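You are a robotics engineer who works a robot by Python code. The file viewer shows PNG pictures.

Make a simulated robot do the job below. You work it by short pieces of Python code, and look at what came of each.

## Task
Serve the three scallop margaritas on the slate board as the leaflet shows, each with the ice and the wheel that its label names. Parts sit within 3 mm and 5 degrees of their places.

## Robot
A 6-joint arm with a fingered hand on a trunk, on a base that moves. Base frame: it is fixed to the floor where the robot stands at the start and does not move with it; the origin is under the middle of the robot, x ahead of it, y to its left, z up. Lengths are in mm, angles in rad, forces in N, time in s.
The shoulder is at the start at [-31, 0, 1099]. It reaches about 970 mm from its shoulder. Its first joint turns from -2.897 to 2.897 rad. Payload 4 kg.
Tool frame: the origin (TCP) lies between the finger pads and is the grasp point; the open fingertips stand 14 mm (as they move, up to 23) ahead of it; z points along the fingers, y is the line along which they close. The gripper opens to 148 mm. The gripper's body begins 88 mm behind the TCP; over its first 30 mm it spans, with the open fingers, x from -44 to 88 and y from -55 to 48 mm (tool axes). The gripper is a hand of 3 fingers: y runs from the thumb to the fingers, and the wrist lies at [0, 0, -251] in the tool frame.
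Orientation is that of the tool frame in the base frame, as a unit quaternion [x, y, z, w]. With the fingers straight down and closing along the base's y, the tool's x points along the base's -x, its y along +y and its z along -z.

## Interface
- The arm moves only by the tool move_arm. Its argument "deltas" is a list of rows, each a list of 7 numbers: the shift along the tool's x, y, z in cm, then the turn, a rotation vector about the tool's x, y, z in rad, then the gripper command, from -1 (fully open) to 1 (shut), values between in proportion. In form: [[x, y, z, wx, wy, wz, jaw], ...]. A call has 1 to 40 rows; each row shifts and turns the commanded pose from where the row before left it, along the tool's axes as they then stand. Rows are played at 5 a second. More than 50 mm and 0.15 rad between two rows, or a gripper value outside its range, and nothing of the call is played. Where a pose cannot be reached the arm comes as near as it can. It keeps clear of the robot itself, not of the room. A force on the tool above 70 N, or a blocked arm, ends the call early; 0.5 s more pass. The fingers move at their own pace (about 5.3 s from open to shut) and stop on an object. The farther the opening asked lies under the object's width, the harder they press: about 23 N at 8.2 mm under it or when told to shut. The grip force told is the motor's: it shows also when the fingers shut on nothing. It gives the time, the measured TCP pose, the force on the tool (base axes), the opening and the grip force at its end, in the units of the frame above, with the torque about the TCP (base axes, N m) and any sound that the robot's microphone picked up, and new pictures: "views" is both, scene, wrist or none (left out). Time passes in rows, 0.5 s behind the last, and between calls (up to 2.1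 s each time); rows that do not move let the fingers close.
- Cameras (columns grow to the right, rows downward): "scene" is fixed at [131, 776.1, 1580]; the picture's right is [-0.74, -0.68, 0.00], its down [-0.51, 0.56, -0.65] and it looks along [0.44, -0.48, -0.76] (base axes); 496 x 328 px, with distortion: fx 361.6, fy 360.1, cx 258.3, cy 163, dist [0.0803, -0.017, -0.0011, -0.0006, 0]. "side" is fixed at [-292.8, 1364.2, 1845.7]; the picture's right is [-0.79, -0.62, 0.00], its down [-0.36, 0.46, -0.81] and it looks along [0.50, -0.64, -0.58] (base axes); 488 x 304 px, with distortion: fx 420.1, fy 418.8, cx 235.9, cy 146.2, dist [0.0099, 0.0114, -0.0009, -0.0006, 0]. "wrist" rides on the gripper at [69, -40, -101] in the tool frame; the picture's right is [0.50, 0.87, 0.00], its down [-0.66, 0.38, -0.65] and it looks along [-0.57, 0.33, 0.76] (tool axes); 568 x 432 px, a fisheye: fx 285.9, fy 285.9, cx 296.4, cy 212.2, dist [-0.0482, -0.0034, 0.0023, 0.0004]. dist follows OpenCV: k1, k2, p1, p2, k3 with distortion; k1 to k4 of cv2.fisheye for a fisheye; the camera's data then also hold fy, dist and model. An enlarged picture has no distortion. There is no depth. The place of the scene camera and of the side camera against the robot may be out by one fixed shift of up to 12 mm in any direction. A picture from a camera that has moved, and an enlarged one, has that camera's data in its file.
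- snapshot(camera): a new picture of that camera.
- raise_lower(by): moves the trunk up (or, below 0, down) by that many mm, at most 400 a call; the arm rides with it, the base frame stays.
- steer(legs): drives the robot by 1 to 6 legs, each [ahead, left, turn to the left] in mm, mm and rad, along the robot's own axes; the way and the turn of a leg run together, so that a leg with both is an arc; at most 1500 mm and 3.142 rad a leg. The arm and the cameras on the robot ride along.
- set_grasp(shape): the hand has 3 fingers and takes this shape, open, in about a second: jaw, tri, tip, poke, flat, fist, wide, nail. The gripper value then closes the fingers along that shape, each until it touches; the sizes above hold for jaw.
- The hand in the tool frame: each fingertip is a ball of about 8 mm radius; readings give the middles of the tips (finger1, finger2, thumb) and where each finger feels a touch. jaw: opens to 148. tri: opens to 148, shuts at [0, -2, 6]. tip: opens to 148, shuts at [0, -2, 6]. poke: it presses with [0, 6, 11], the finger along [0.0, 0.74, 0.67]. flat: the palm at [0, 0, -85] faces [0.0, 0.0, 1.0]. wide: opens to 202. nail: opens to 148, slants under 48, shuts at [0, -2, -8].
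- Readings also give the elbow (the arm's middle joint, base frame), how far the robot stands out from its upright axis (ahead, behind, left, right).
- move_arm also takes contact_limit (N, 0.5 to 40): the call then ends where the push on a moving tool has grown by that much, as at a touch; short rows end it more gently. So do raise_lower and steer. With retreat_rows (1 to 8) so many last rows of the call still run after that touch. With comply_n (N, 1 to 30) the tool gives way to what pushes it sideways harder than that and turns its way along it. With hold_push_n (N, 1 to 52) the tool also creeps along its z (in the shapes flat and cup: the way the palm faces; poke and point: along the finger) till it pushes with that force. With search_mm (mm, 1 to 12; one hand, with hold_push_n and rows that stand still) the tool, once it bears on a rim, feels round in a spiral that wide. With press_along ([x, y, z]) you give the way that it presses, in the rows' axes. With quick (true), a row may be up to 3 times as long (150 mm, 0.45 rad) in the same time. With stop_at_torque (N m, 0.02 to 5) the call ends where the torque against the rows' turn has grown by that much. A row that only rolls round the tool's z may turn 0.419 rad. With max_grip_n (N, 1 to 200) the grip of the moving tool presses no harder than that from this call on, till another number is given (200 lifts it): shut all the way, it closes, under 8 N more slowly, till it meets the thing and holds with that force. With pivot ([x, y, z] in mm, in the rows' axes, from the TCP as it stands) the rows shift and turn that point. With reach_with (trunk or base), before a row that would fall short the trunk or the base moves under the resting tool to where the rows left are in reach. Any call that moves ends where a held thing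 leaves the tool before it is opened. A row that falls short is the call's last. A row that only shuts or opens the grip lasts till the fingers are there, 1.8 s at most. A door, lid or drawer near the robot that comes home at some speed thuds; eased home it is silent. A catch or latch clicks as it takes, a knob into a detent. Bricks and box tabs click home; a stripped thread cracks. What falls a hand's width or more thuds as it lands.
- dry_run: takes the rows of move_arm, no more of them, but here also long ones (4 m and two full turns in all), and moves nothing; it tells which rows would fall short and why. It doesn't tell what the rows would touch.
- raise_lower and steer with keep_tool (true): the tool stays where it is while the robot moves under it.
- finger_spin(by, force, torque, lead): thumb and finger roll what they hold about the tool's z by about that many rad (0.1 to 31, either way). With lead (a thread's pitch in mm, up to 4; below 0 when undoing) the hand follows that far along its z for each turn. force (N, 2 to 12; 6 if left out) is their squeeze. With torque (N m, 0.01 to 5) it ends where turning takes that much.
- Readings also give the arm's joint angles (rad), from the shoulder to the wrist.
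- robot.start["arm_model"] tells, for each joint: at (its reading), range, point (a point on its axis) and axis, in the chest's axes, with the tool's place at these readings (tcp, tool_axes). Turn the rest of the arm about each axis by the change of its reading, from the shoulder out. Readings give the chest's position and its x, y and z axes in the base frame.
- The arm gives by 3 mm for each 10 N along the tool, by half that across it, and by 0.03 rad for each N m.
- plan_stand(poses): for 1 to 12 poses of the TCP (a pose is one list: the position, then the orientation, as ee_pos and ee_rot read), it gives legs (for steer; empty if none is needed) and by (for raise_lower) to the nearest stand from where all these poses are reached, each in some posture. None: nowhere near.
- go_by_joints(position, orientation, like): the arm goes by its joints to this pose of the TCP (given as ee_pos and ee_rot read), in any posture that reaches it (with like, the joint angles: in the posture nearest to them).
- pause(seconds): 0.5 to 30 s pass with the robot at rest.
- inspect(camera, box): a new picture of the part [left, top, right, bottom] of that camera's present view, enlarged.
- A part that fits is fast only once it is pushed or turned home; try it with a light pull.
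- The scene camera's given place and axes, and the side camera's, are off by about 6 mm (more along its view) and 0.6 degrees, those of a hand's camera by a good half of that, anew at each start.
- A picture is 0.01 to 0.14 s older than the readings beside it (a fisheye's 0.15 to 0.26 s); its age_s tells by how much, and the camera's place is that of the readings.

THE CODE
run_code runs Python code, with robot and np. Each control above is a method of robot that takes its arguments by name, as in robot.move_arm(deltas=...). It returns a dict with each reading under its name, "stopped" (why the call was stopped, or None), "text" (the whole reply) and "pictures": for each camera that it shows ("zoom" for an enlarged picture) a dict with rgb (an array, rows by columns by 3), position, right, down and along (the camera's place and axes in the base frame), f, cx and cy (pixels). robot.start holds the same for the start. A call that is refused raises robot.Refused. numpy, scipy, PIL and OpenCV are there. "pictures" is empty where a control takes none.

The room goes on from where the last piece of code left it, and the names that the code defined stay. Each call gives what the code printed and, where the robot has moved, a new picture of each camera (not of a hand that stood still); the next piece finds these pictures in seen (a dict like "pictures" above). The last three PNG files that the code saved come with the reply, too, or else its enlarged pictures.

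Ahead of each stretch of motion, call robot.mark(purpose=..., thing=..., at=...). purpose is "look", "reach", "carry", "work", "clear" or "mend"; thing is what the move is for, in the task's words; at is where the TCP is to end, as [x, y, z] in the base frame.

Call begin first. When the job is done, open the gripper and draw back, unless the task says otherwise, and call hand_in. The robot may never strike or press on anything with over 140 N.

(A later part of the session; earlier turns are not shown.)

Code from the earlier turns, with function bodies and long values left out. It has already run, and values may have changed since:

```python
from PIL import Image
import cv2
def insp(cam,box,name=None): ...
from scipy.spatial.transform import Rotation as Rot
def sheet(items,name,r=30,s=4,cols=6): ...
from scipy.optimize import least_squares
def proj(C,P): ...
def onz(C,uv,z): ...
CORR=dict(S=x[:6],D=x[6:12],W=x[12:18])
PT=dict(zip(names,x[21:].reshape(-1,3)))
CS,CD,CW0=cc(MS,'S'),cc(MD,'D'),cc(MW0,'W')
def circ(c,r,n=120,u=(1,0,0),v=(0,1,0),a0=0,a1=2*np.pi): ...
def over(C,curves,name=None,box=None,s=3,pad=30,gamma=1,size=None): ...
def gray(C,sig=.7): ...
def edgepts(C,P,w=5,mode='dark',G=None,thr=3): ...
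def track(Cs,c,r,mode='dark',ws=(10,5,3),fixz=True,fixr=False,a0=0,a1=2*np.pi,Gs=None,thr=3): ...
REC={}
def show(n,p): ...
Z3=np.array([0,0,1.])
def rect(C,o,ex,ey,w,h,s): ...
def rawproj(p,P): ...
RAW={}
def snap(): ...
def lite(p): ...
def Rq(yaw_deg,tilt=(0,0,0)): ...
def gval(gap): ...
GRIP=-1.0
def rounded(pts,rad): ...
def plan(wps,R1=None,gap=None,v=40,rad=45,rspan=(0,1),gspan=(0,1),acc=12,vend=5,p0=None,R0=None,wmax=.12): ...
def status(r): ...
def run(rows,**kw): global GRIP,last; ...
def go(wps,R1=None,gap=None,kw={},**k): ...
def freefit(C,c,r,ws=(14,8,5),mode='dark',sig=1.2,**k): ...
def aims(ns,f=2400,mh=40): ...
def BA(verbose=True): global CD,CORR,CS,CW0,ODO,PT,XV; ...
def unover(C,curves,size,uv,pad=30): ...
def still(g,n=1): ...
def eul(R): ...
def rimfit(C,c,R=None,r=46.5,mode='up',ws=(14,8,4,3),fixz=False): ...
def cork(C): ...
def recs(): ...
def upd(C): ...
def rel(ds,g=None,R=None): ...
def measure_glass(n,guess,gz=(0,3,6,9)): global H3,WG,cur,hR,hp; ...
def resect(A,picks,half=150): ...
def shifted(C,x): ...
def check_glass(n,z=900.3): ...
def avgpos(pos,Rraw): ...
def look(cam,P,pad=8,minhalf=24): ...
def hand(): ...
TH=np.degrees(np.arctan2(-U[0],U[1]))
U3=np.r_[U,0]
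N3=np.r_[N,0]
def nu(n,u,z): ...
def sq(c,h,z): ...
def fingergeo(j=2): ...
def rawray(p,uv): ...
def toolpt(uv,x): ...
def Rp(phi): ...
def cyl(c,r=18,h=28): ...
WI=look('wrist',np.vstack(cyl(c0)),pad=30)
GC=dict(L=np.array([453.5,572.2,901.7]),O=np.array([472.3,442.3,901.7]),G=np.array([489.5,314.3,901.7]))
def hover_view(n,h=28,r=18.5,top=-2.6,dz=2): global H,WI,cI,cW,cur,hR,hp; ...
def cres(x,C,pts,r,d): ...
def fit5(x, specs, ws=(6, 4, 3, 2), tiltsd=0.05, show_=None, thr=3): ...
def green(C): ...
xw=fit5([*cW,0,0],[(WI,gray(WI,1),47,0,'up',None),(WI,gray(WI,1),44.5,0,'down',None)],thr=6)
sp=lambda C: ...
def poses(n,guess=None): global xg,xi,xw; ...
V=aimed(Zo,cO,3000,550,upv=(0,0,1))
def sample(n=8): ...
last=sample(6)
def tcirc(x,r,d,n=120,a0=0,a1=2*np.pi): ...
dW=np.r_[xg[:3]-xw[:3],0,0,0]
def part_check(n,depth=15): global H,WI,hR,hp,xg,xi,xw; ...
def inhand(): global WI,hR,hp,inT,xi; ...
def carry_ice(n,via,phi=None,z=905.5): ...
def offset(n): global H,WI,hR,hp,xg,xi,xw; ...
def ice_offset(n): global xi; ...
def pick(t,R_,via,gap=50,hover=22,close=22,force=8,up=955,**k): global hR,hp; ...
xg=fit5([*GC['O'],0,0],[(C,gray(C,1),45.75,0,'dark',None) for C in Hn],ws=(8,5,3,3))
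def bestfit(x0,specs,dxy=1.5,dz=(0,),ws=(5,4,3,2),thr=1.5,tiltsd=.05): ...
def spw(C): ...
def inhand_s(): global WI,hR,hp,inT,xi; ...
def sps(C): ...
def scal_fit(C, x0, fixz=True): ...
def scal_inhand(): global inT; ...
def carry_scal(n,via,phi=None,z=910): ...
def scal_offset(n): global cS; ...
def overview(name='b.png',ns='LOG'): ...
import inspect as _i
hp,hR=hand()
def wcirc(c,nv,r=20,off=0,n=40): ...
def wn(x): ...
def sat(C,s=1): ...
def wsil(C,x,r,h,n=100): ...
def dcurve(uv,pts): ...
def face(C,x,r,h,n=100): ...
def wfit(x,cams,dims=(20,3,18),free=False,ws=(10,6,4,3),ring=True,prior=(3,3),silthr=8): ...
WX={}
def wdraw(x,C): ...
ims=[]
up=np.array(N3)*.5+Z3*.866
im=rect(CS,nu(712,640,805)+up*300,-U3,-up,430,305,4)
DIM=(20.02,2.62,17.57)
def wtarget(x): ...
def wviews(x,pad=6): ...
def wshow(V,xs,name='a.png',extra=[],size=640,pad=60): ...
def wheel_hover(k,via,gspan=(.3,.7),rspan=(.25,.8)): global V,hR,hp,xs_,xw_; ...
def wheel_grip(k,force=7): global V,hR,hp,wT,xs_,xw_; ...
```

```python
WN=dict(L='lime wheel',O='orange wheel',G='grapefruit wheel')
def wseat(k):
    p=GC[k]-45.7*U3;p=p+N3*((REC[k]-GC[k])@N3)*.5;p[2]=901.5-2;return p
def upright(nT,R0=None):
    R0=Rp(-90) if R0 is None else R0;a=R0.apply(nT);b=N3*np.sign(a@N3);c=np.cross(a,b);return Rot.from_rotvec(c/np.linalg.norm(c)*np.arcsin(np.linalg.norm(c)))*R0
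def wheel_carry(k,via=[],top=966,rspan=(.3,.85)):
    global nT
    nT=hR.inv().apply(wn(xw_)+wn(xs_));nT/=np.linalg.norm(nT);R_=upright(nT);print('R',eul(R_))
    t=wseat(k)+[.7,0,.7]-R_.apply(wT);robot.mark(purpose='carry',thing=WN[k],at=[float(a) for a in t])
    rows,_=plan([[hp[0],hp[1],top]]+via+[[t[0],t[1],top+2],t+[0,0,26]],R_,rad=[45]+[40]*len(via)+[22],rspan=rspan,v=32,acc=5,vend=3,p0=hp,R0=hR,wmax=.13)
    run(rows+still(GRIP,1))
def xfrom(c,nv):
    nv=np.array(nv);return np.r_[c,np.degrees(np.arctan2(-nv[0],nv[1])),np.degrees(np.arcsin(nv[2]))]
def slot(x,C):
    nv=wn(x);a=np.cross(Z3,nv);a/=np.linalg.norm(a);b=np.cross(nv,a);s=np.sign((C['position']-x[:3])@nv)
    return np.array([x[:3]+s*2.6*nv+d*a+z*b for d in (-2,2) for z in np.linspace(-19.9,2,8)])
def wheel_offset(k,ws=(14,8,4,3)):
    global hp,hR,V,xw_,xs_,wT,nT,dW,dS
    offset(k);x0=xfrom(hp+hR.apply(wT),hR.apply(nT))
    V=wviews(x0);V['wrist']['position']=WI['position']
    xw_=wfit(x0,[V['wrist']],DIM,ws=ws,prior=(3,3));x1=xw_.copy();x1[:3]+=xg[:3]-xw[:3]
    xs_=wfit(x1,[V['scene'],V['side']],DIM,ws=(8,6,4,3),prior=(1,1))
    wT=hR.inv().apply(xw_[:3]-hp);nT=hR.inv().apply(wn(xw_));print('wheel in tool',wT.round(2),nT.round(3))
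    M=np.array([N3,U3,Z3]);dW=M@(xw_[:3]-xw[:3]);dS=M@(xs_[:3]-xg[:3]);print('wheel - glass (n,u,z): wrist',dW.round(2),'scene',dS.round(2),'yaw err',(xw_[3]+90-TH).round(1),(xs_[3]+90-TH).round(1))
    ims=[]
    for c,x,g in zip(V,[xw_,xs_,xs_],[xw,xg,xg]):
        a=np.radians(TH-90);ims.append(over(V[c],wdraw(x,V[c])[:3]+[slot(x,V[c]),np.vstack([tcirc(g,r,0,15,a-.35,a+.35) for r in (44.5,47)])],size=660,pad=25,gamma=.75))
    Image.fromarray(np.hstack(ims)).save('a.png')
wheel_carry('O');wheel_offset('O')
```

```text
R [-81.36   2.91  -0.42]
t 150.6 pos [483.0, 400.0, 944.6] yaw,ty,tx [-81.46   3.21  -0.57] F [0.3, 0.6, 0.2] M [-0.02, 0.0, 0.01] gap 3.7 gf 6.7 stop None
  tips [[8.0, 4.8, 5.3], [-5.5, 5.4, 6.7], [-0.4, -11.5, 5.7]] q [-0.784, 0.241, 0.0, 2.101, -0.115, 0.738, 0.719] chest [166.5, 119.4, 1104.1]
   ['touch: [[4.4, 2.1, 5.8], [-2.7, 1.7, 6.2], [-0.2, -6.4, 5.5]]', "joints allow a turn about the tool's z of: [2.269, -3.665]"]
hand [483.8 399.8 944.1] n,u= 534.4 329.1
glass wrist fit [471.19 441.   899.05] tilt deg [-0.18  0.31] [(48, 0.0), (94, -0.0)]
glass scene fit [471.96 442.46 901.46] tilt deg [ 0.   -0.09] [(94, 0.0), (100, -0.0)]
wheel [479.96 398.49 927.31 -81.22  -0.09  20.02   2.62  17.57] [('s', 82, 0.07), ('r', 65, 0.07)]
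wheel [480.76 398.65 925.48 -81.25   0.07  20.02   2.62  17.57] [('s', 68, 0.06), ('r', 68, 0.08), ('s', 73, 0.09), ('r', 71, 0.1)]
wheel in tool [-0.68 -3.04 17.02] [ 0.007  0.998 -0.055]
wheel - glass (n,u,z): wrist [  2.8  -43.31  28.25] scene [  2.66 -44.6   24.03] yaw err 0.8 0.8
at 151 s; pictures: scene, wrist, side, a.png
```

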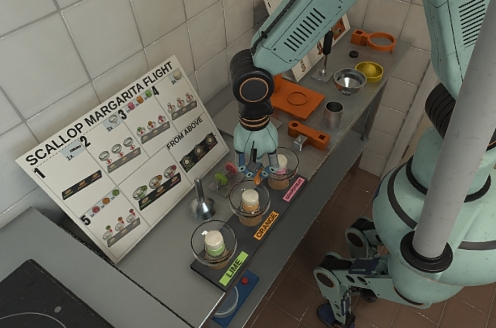

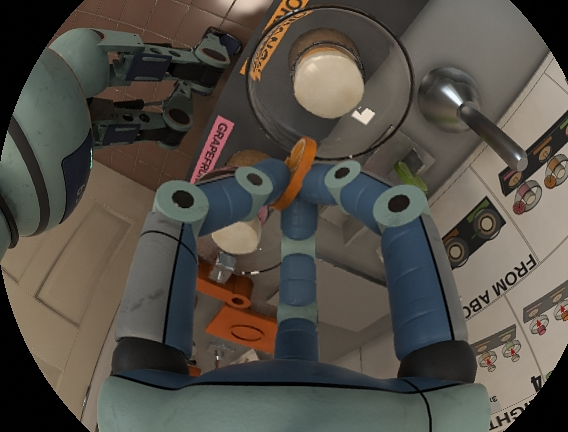

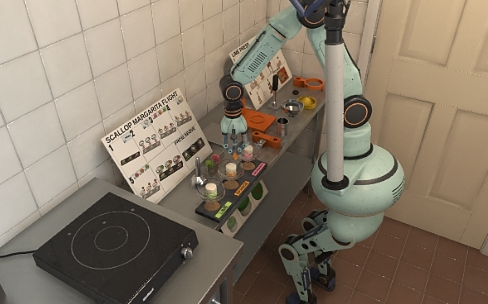

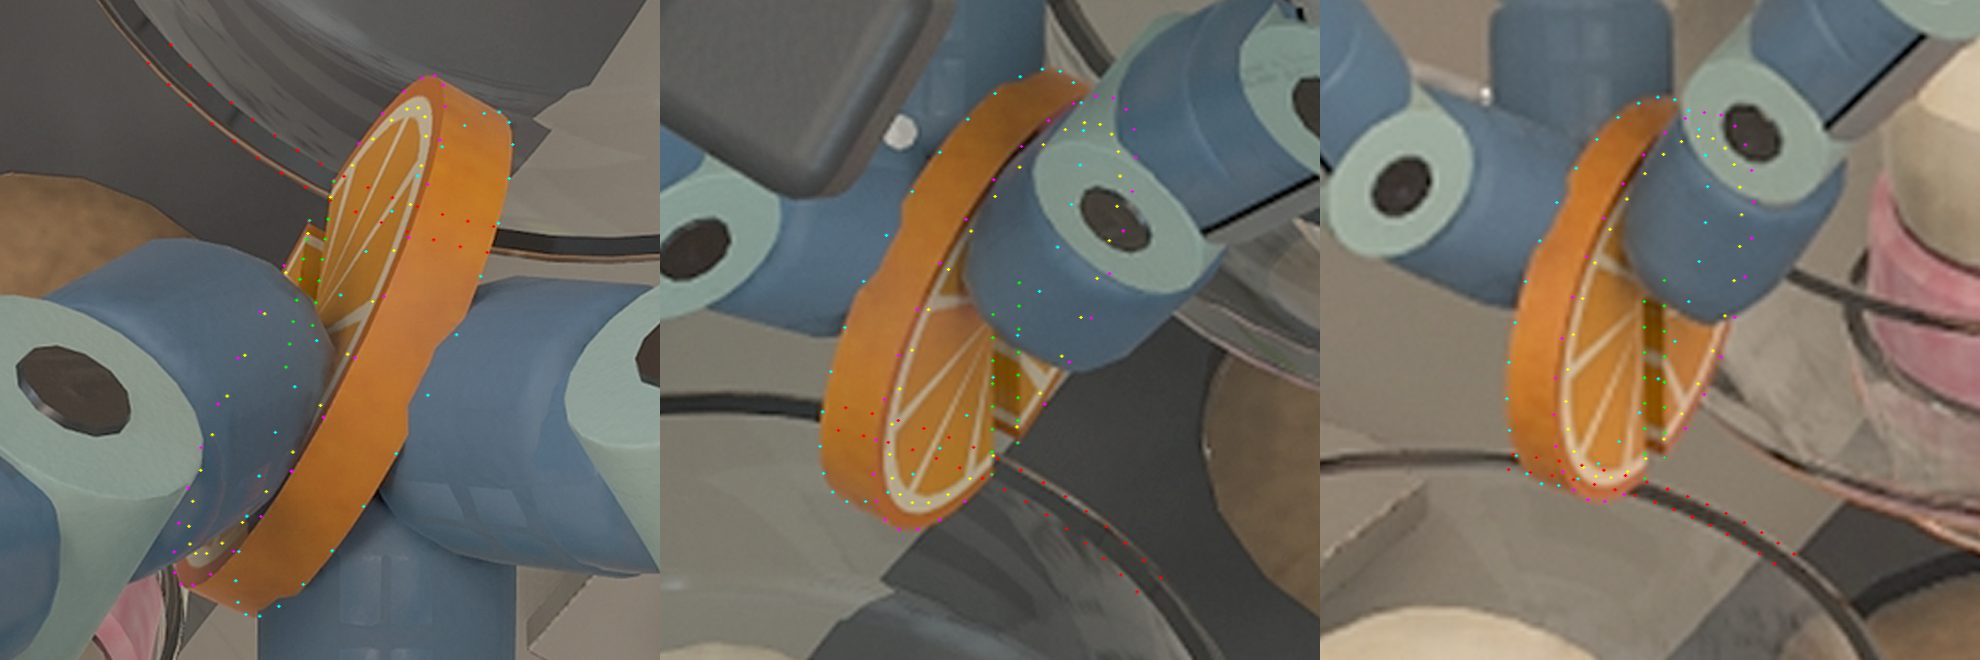

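```python
G=gray(WI,1)
x1=fit5([*(GC['O']+[.5,0,1]),0,0],[(WI,G,44.5,0,'down',None)],ws=(10,6,4,3,2),thr=6,tiltsd=.003)
x2=fit5([*(GC['O']+[.5,0,1]),0,0],[(WI,G,47,0,'up',None)],ws=(10,6,4,3,2),thr=6,tiltsd=.003)
over(WI,[tcirc(x1,44.5,0,60),tcirc(x1,47,0,60),tcirc(xw,47,0,60)],'a.png',size=1400,pad=15,gamma=.7);print(WI['rgb'].shape,WI['f'])
```

```text
fit [471.15 440.95 899.04] tilt deg [-0.03  0.08] [(94, 0.0)]
fit [471.13 442.13 897.74] tilt deg [-2.64  0.  ] [(66, -0.01)]
(568, 568, 3) 589.5
at 151 s; pictures: a.png
```

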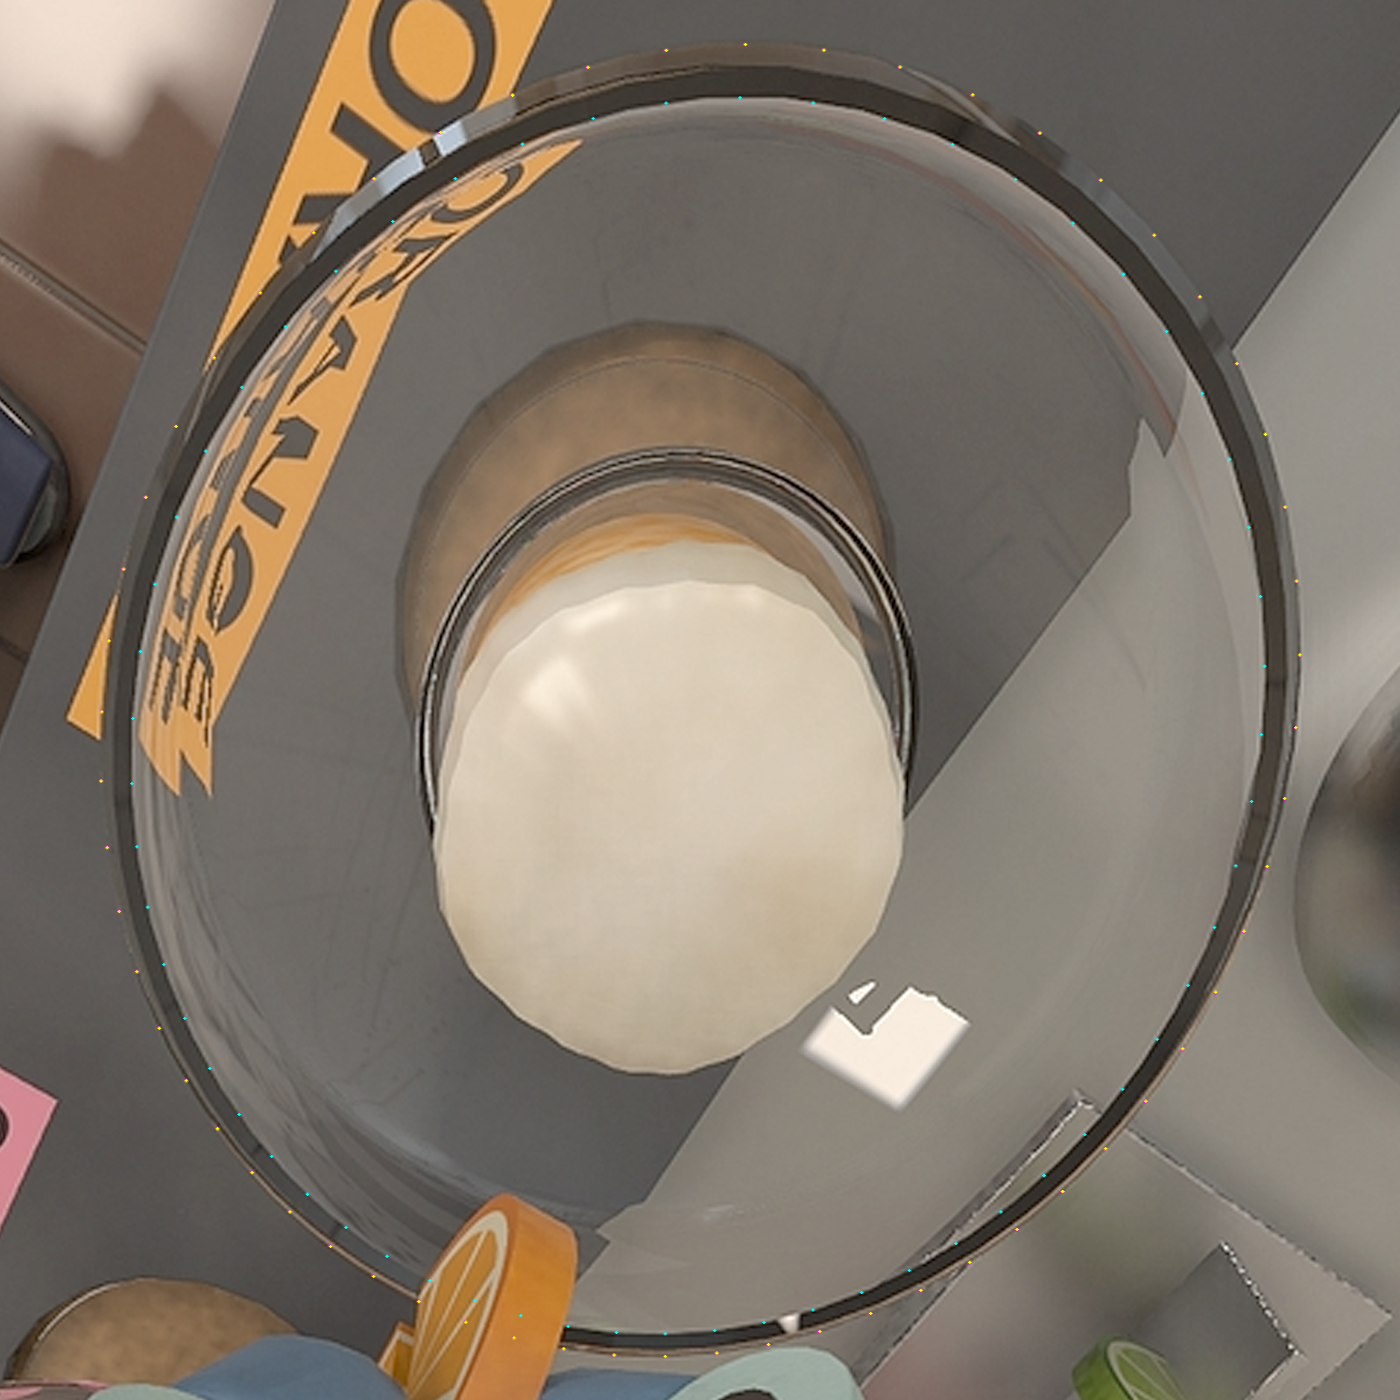

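```python
Z_=[]
for a in np.radians(np.arange(0,360,45)+TH-90+22.5):
    P=tcirc(xw,45.75,0,9,a-.3,a+.3);C=look('wrist',P,pad=6,minhalf=20);G=gray(C,1.5)
    pin=edgepts(C,tcirc(xw,44.5,0,30,a-.3,a+.3),12,'down',G,4);pout=edgepts(C,tcirc(xw,47,0,30,a-.3,a+.3),7,'abs',G,2)
    qi=onz(C,pin,xw[2]);qo=onz(C,pout,xw[2])
    print(round(np.degrees(a)),C['f'],np.round(C['position'],2),len(pin),np.median(np.linalg.norm(qi-xw[:3],axis=1)).round(2),len(pout),np.median(np.linalg.norm(qo-xw[:3],axis=1)).round(2))
    Z_.append(over(C,[tcirc(xw,r,0,9,a-.25,a+.25) for r in (44.5,47)],size=450,pad=10,gamma=.7))
Image.fromarray(np.vstack([np.hstack(Z_[:4]),np.hstack(Z_[4:])])).save('a.png')
print(WI['position'],last['ee_pos'],RAW['wrist']['position'],CORR)
```

```text
-60 2118.9 [ 440.58  463.53 1050.22] 18 44.56 16 46.46
-15 2118.9 [ 440.58  463.53 1050.22] 30 44.5 30 46.35
30 2096.5 [ 440.58  463.53 1050.22] 30 44.43 30 46.72
75 1577.9 [ 440.58  463.53 1050.22] 30 44.47 30 47.01
120 1765.7 [ 440.58  463.53 1050.22] 30 44.47 17 46.97
165 2074.5 [ 440.58  463.53 1050.22] 30 44.42 28 47.0
210 1938.9 [ 440.58  463.53 1050.22] 30 44.49 23 46.93
255 2118.9 [ 440.58  463.53 1050.22] 30 44.54 30 46.77
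[ 440.58153518  463.5331545  1050.22424976] [483.0, 400.0, 944.6] [ 440.3  462.9 1046.2] {'S': array([-9.88438488,  0.29434442, -1.7647035 , -0.00444158,  0.00523632,  0.00673702]), 'D': array([-6.60980436, -1.62595729,  5.28022598,  0.00099229, -0.00445853,  0.00175865]), 'W': array([ 0.94056441,  2.52910425, -2.5781591 ,  0.0007481 , -0.00607705, -0.00152572])}
at 151 s; pictures: a.png
```

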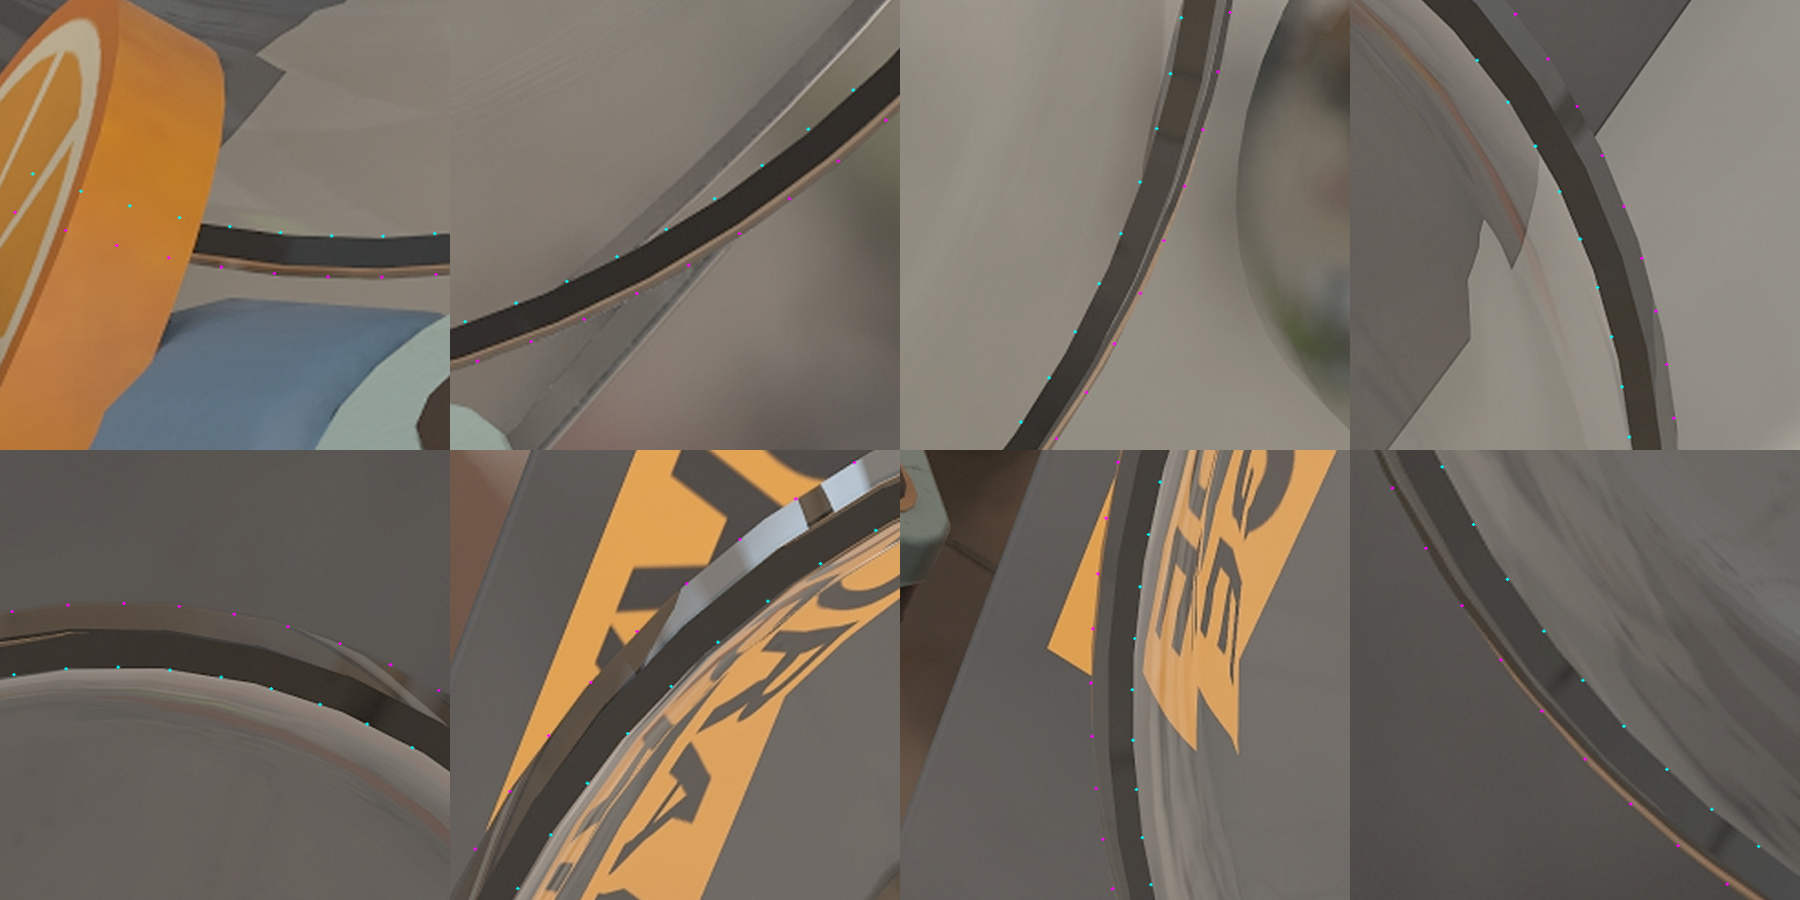

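```python
for n in 'LOG':
  for c_ in ('scene','side'):
    C=look(c_,circ(GC[n],48),pad=4);p=edgepts(C,circ(GC[n],45.75,200),8,'dark',gray(C,1),6);q=onz(C,p,901.45)[:,:2]
    s=least_squares(lambda y:np.linalg.norm(q-y[:2],axis=1)-y[2],[*GC[n][:2],45.75],loss='cauchy',f_scale=.2);print(n,c_,s.x.round(2),len(p))
print({k:np.round(v,1).tolist() for k,v in PT.items()})
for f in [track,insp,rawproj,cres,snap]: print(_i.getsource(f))
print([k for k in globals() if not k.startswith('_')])
```

```text
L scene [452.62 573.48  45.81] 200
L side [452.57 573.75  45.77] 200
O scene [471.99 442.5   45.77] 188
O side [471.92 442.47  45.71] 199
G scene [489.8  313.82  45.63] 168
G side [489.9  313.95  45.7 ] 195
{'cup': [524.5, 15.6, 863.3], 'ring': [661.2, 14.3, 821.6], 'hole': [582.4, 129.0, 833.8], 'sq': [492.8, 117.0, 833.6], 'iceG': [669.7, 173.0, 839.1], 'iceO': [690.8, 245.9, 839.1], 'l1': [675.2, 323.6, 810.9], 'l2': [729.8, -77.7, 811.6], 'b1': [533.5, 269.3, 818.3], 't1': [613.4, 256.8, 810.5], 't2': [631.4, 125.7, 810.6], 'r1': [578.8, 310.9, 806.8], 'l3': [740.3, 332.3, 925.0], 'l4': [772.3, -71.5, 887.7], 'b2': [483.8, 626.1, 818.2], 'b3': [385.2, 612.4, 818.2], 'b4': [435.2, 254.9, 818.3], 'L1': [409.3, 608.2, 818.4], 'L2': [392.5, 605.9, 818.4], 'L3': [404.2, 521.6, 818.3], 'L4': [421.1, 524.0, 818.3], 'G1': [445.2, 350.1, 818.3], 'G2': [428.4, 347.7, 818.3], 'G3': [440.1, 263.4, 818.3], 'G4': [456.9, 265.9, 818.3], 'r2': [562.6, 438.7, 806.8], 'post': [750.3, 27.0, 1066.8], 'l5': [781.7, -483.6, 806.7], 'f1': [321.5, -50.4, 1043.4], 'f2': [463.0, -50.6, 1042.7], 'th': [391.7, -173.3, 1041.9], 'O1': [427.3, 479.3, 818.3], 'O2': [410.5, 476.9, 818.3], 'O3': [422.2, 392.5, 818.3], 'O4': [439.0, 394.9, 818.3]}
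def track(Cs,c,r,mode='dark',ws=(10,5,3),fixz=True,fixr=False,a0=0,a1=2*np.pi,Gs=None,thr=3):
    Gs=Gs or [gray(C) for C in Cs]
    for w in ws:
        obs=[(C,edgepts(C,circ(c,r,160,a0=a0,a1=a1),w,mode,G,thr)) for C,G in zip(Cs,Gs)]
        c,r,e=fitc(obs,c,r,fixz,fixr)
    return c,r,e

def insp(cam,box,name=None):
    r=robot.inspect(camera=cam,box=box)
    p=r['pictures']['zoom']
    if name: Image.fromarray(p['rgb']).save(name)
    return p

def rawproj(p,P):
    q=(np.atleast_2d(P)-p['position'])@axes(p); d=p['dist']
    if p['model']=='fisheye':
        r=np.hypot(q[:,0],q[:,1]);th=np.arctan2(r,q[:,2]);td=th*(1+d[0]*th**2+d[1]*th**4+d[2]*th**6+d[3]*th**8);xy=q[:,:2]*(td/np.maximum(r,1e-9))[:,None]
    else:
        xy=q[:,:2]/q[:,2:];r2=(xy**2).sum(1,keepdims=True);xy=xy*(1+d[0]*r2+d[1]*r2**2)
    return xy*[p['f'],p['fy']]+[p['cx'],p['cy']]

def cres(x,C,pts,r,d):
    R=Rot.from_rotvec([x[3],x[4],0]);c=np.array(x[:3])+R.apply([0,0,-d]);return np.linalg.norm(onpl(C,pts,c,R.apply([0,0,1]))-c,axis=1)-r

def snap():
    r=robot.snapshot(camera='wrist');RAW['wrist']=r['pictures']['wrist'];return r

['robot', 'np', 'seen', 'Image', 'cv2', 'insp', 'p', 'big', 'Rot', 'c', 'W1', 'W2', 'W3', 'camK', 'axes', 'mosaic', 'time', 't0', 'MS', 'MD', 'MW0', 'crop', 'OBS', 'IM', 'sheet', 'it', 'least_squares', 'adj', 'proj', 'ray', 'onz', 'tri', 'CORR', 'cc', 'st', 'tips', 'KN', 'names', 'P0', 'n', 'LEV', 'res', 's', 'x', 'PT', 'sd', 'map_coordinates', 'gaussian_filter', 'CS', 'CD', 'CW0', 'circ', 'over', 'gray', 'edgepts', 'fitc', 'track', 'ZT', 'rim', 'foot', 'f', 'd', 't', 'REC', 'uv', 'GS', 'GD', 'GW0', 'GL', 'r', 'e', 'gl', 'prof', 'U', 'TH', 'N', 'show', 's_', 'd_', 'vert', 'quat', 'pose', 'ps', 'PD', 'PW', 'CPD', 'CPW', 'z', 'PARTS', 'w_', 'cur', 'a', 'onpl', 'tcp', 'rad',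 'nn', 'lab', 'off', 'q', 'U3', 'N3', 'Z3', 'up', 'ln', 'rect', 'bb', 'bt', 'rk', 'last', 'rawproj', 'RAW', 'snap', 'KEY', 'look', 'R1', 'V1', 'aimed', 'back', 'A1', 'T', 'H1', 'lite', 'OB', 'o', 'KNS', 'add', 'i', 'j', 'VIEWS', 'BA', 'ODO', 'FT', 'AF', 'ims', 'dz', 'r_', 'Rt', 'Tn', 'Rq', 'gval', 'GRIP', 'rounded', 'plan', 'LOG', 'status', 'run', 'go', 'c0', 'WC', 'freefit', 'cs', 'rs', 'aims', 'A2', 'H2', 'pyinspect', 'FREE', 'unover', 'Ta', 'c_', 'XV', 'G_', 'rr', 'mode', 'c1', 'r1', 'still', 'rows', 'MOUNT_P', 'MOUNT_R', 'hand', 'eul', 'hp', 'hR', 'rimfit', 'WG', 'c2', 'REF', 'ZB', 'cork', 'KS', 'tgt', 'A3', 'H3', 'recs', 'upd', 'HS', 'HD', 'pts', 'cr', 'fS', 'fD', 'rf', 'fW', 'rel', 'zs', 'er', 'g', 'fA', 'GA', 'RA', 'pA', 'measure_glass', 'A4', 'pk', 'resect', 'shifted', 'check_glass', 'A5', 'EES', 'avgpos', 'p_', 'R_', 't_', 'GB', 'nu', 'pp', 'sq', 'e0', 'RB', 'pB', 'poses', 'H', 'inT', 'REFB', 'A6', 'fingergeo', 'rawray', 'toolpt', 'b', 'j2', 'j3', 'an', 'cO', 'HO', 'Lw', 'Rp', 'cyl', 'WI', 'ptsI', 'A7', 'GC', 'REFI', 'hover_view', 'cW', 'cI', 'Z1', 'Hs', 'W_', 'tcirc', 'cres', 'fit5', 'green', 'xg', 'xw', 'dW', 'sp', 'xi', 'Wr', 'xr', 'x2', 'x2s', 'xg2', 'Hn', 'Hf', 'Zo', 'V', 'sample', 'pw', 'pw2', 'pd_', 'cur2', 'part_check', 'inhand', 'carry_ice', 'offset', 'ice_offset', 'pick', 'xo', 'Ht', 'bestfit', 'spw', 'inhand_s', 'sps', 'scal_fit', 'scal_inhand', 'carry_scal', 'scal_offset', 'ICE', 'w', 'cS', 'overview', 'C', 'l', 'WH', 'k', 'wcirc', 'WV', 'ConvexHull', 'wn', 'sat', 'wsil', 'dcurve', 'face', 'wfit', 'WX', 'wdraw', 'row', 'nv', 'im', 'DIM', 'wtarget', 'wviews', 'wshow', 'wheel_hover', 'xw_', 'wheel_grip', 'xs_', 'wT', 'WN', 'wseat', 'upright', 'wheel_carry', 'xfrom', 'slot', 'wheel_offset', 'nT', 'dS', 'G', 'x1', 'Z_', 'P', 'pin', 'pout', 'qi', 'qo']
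at 151 s; pictures: 542_zoom.png, 543_zoom.png, 544_zoom.png
```

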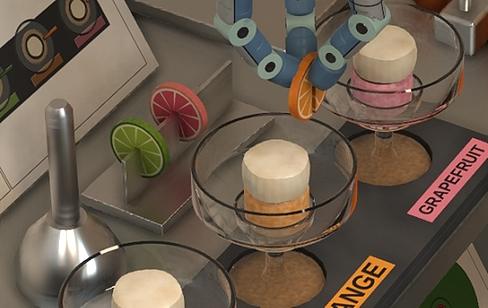

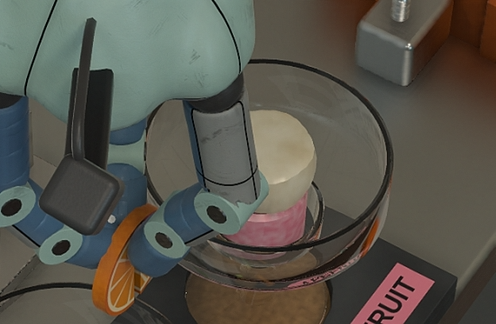

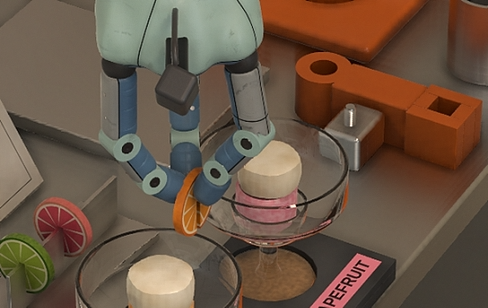

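```python
nm=['G1','G2','G3','G4','O3','b4','b1','sq','hole','ring','r2','l1','t1','l3','cup']
ZW={};it=[]
for n in nm:
    uv=rawproj(RAW['wrist'],PT[n])[0]
    if not(5<uv[0]<563 and 5<uv[1]<427): continue
    ZW[n]=look('wrist',np.array([PT[n]]),minhalf=36);it.append((n,ZW[n],np.ravel(proj(ZW[n],PT[n]))));print(n,uv.round(),round(np.linalg.norm(ZW[n]['position']-PT[n])/ZW[n]['f'],3),'mm/px')
sheet(it,'a.png',r=90,s=2,cols=5)
```

```text
G1 [234. 126.] 0.14 mm/px
G2 [217. 118.] 0.149 mm/px
G3 [188. 186.] 0.17 mm/px
G4 [202. 193.] 0.16 mm/px
O3 [239.  74.] 0.163 mm/px
b4 [181. 189.] 0.177 mm/px
b1 [264. 227.] 0.149 mm/px
sq [179. 280.] 0.254 mm/px
hole [237. 304.] 0.232 mm/px
ring [246. 337.] 0.338 mm/px
r2 [397. 130.] 0.162 mm/px
l1 [384. 254.] 0.191 mm/px
t1 [312. 260.] 0.17 mm/px
l3 [435. 344.] 0.291 mm/px
cup [173. 327.] 0.355 mm/px
at 151 s; pictures: a.png
```

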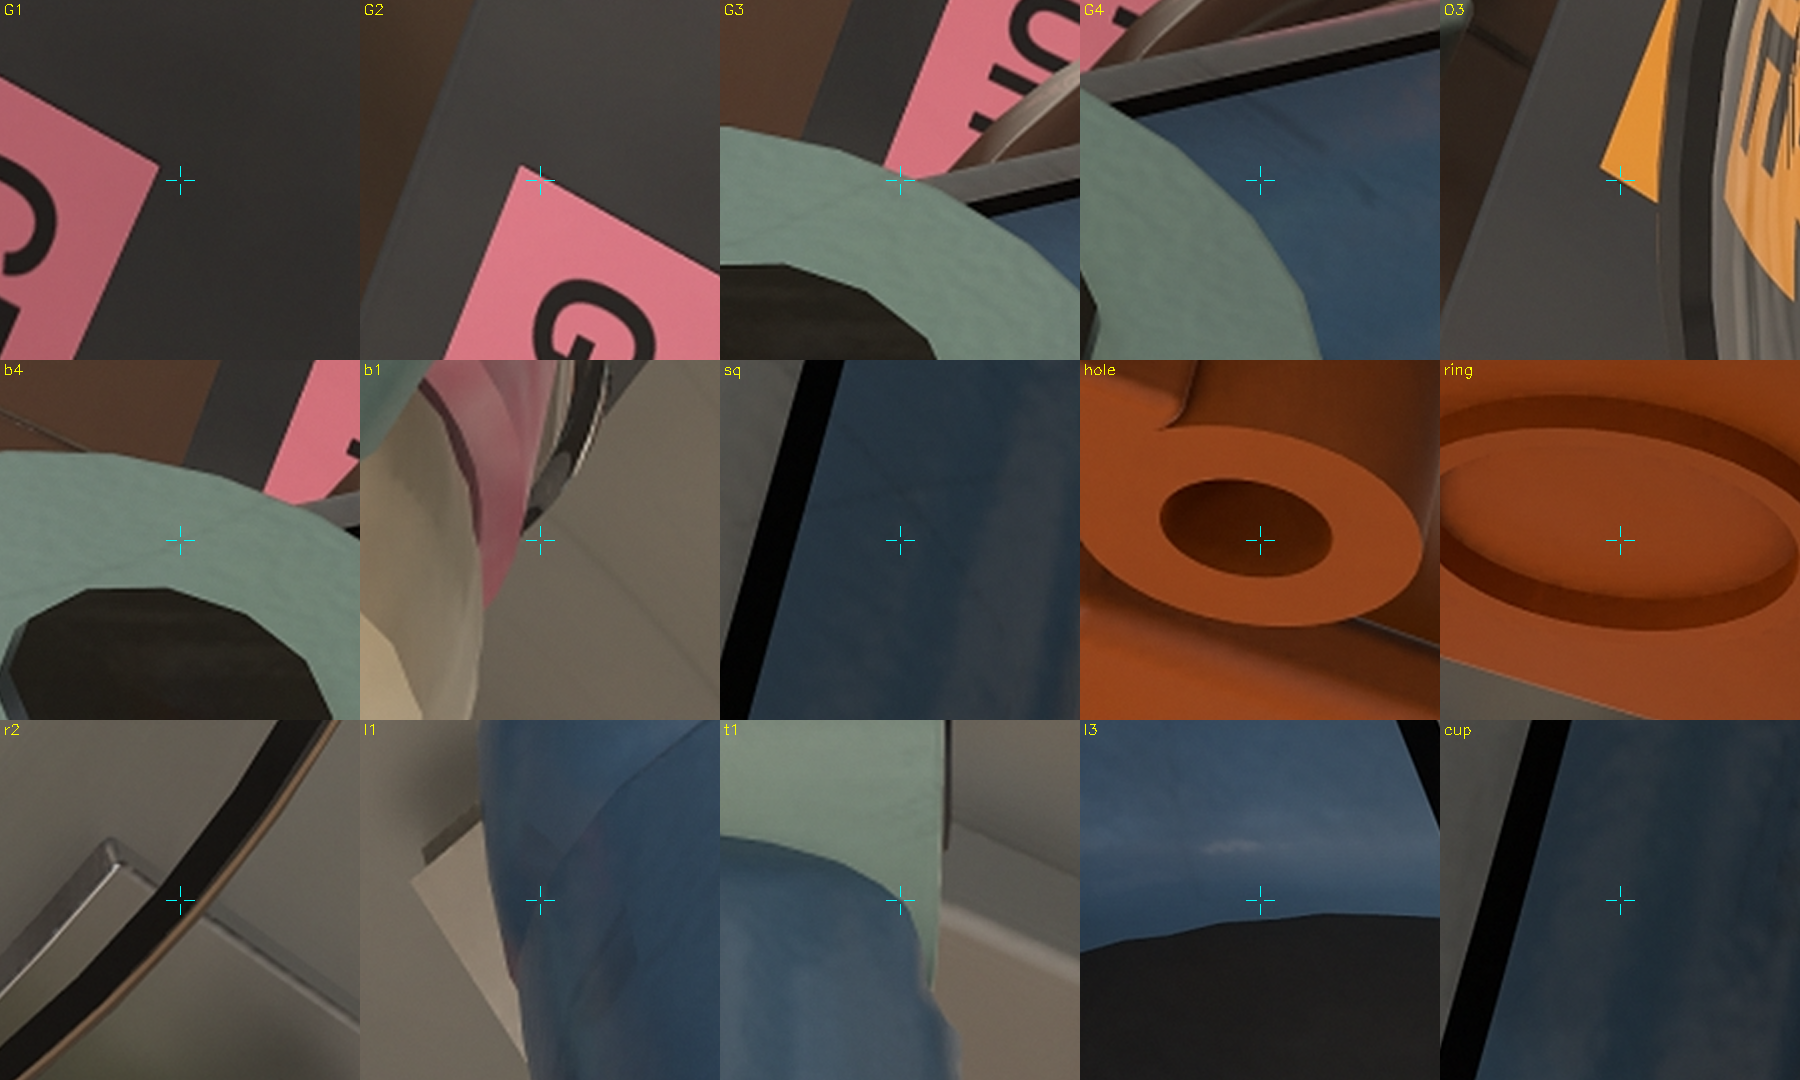

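```python
offs=dict(G1=(-10,-7),G2=(-9.5,-7.5),O3=(-10,-6.5),hole=(-7,-6.2))
obsP=[(ZW[n],PT[n],np.ravel(proj(ZW[n],PT[n]))+o) for n,o in offs.items()]
G=gray(WI,1);pin=edgepts(WI,tcirc(xw,44.5,0,120),2,'down',G,6)
def mv(C,e):
    d=dict(C);d['position']=C['position']+e[:3];d['R']=Rot.from_rotvec(e[3:6]).as_matrix()@C['R'];return d
def f_(e,rsd):
    r=[(np.ravel(proj(mv(C,e),P))-uv)*np.linalg.norm(C['position']-P)/C['f']/.25 for C,P,uv in obsP]
    return np.r_[np.concatenate(r),cres(np.r_[xg[:3],0,0],mv(WI,e),pin,e[6],0)/.2,e[3:6]/.004,(e[6]-44.5)/rsd]
for rsd in (10,.01):
    s=least_squares(f_,np.r_[np.zeros(6),44.5],args=(rsd,),loss='soft_l1',x_scale=[1,1,1,.005,.005,.005,1]);print(s.x[:3].round(2),np.degrees(s.x[3:6]).round(2),s.x[6].round(2),'cost',round(s.cost,1),s.fun[:8].round(1),np.sqrt(np.diag(np.linalg.inv(s.J.T@s.J if hasattr(s,'J') else s.jac.T@s.jac))).round(3))
    Cw=mv(V['wrist'],s.x);xj=wfit(xs_,[Cw,V['scene'],V['side']],DIM,free=True,ws=(12,8,4,3));print((np.array([N3,U3,Z3])@(xj[:3]-xg[:3])).round(2))
```

```text
[1.32 1.83 0.2 ] [-0.25  0.03  0.07] 43.86 cost 13.3 [-0.5  1.9 -0.4  2.4  0.   2.8 -0.4 -1.1] [0.546 0.372 0.991 0.003 0.002 0.001 0.287]
wheel [481.93 397.29 923.96 -81.     0.16  20.08   2.62  17.71] [('s', 47, 0.3), ('r', 35, 0.32), ('s', 61, 0.25), ('r', 74, 0.15), ('s', 74, 0.15), ('r', 71, 0.15)]
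[  3.63 -46.11  22.5 ]
[0.18 1.21 2.33] [ 0.08 -0.22  0.08] 44.5 cost 16.1 [-0.2  2.1  0.3  3.   0.5  4.5 -0.6 -2.7] [0.313 0.326 0.15  0.002 0.002 0.001 0.01 ]
wheel [481.74 397.43 924.12 -81.57   0.16  20.15   2.49  17.61] [('s', 43, 0.22), ('r', 53, 0.38), ('s', 63, 0.18), ('r', 70, 0.21), ('s', 75, 0.13), ('r', 72, 0.18)]
[  3.46 -45.95  22.67]
at 151 s; pictures: none, as the robot has not moved
```

```python
gG=np.r_[490.0,314.1,901.5,0,0]
CG=look('wrist',circ(gG[:3],48),pad=6)
CL=look('wrist',wcirc(WX['L'][:3],wn(WX['L']),24),pad=10)
CO=look('scene',circ(GC['O'],48),pad=3)
a=over(CG,[tcirc(gG,r,0,72) for r in (44.5,47)],size=1000,pad=15,gamma=.7);b=over(CL,wdraw(WX['L'],CL),size=1000,pad=40,gamma=.7)
Image.fromarray(np.hstack([a,b])).save('a.png')
over(CO,[tcirc(xg,r,0,36) for r in (44.5,47)]+[tcirc(xg,47,23,36)],'b.png',size=1500,pad=12,gamma=.7);
```

```text
at 151 s; pictures: a.png, b.png
```

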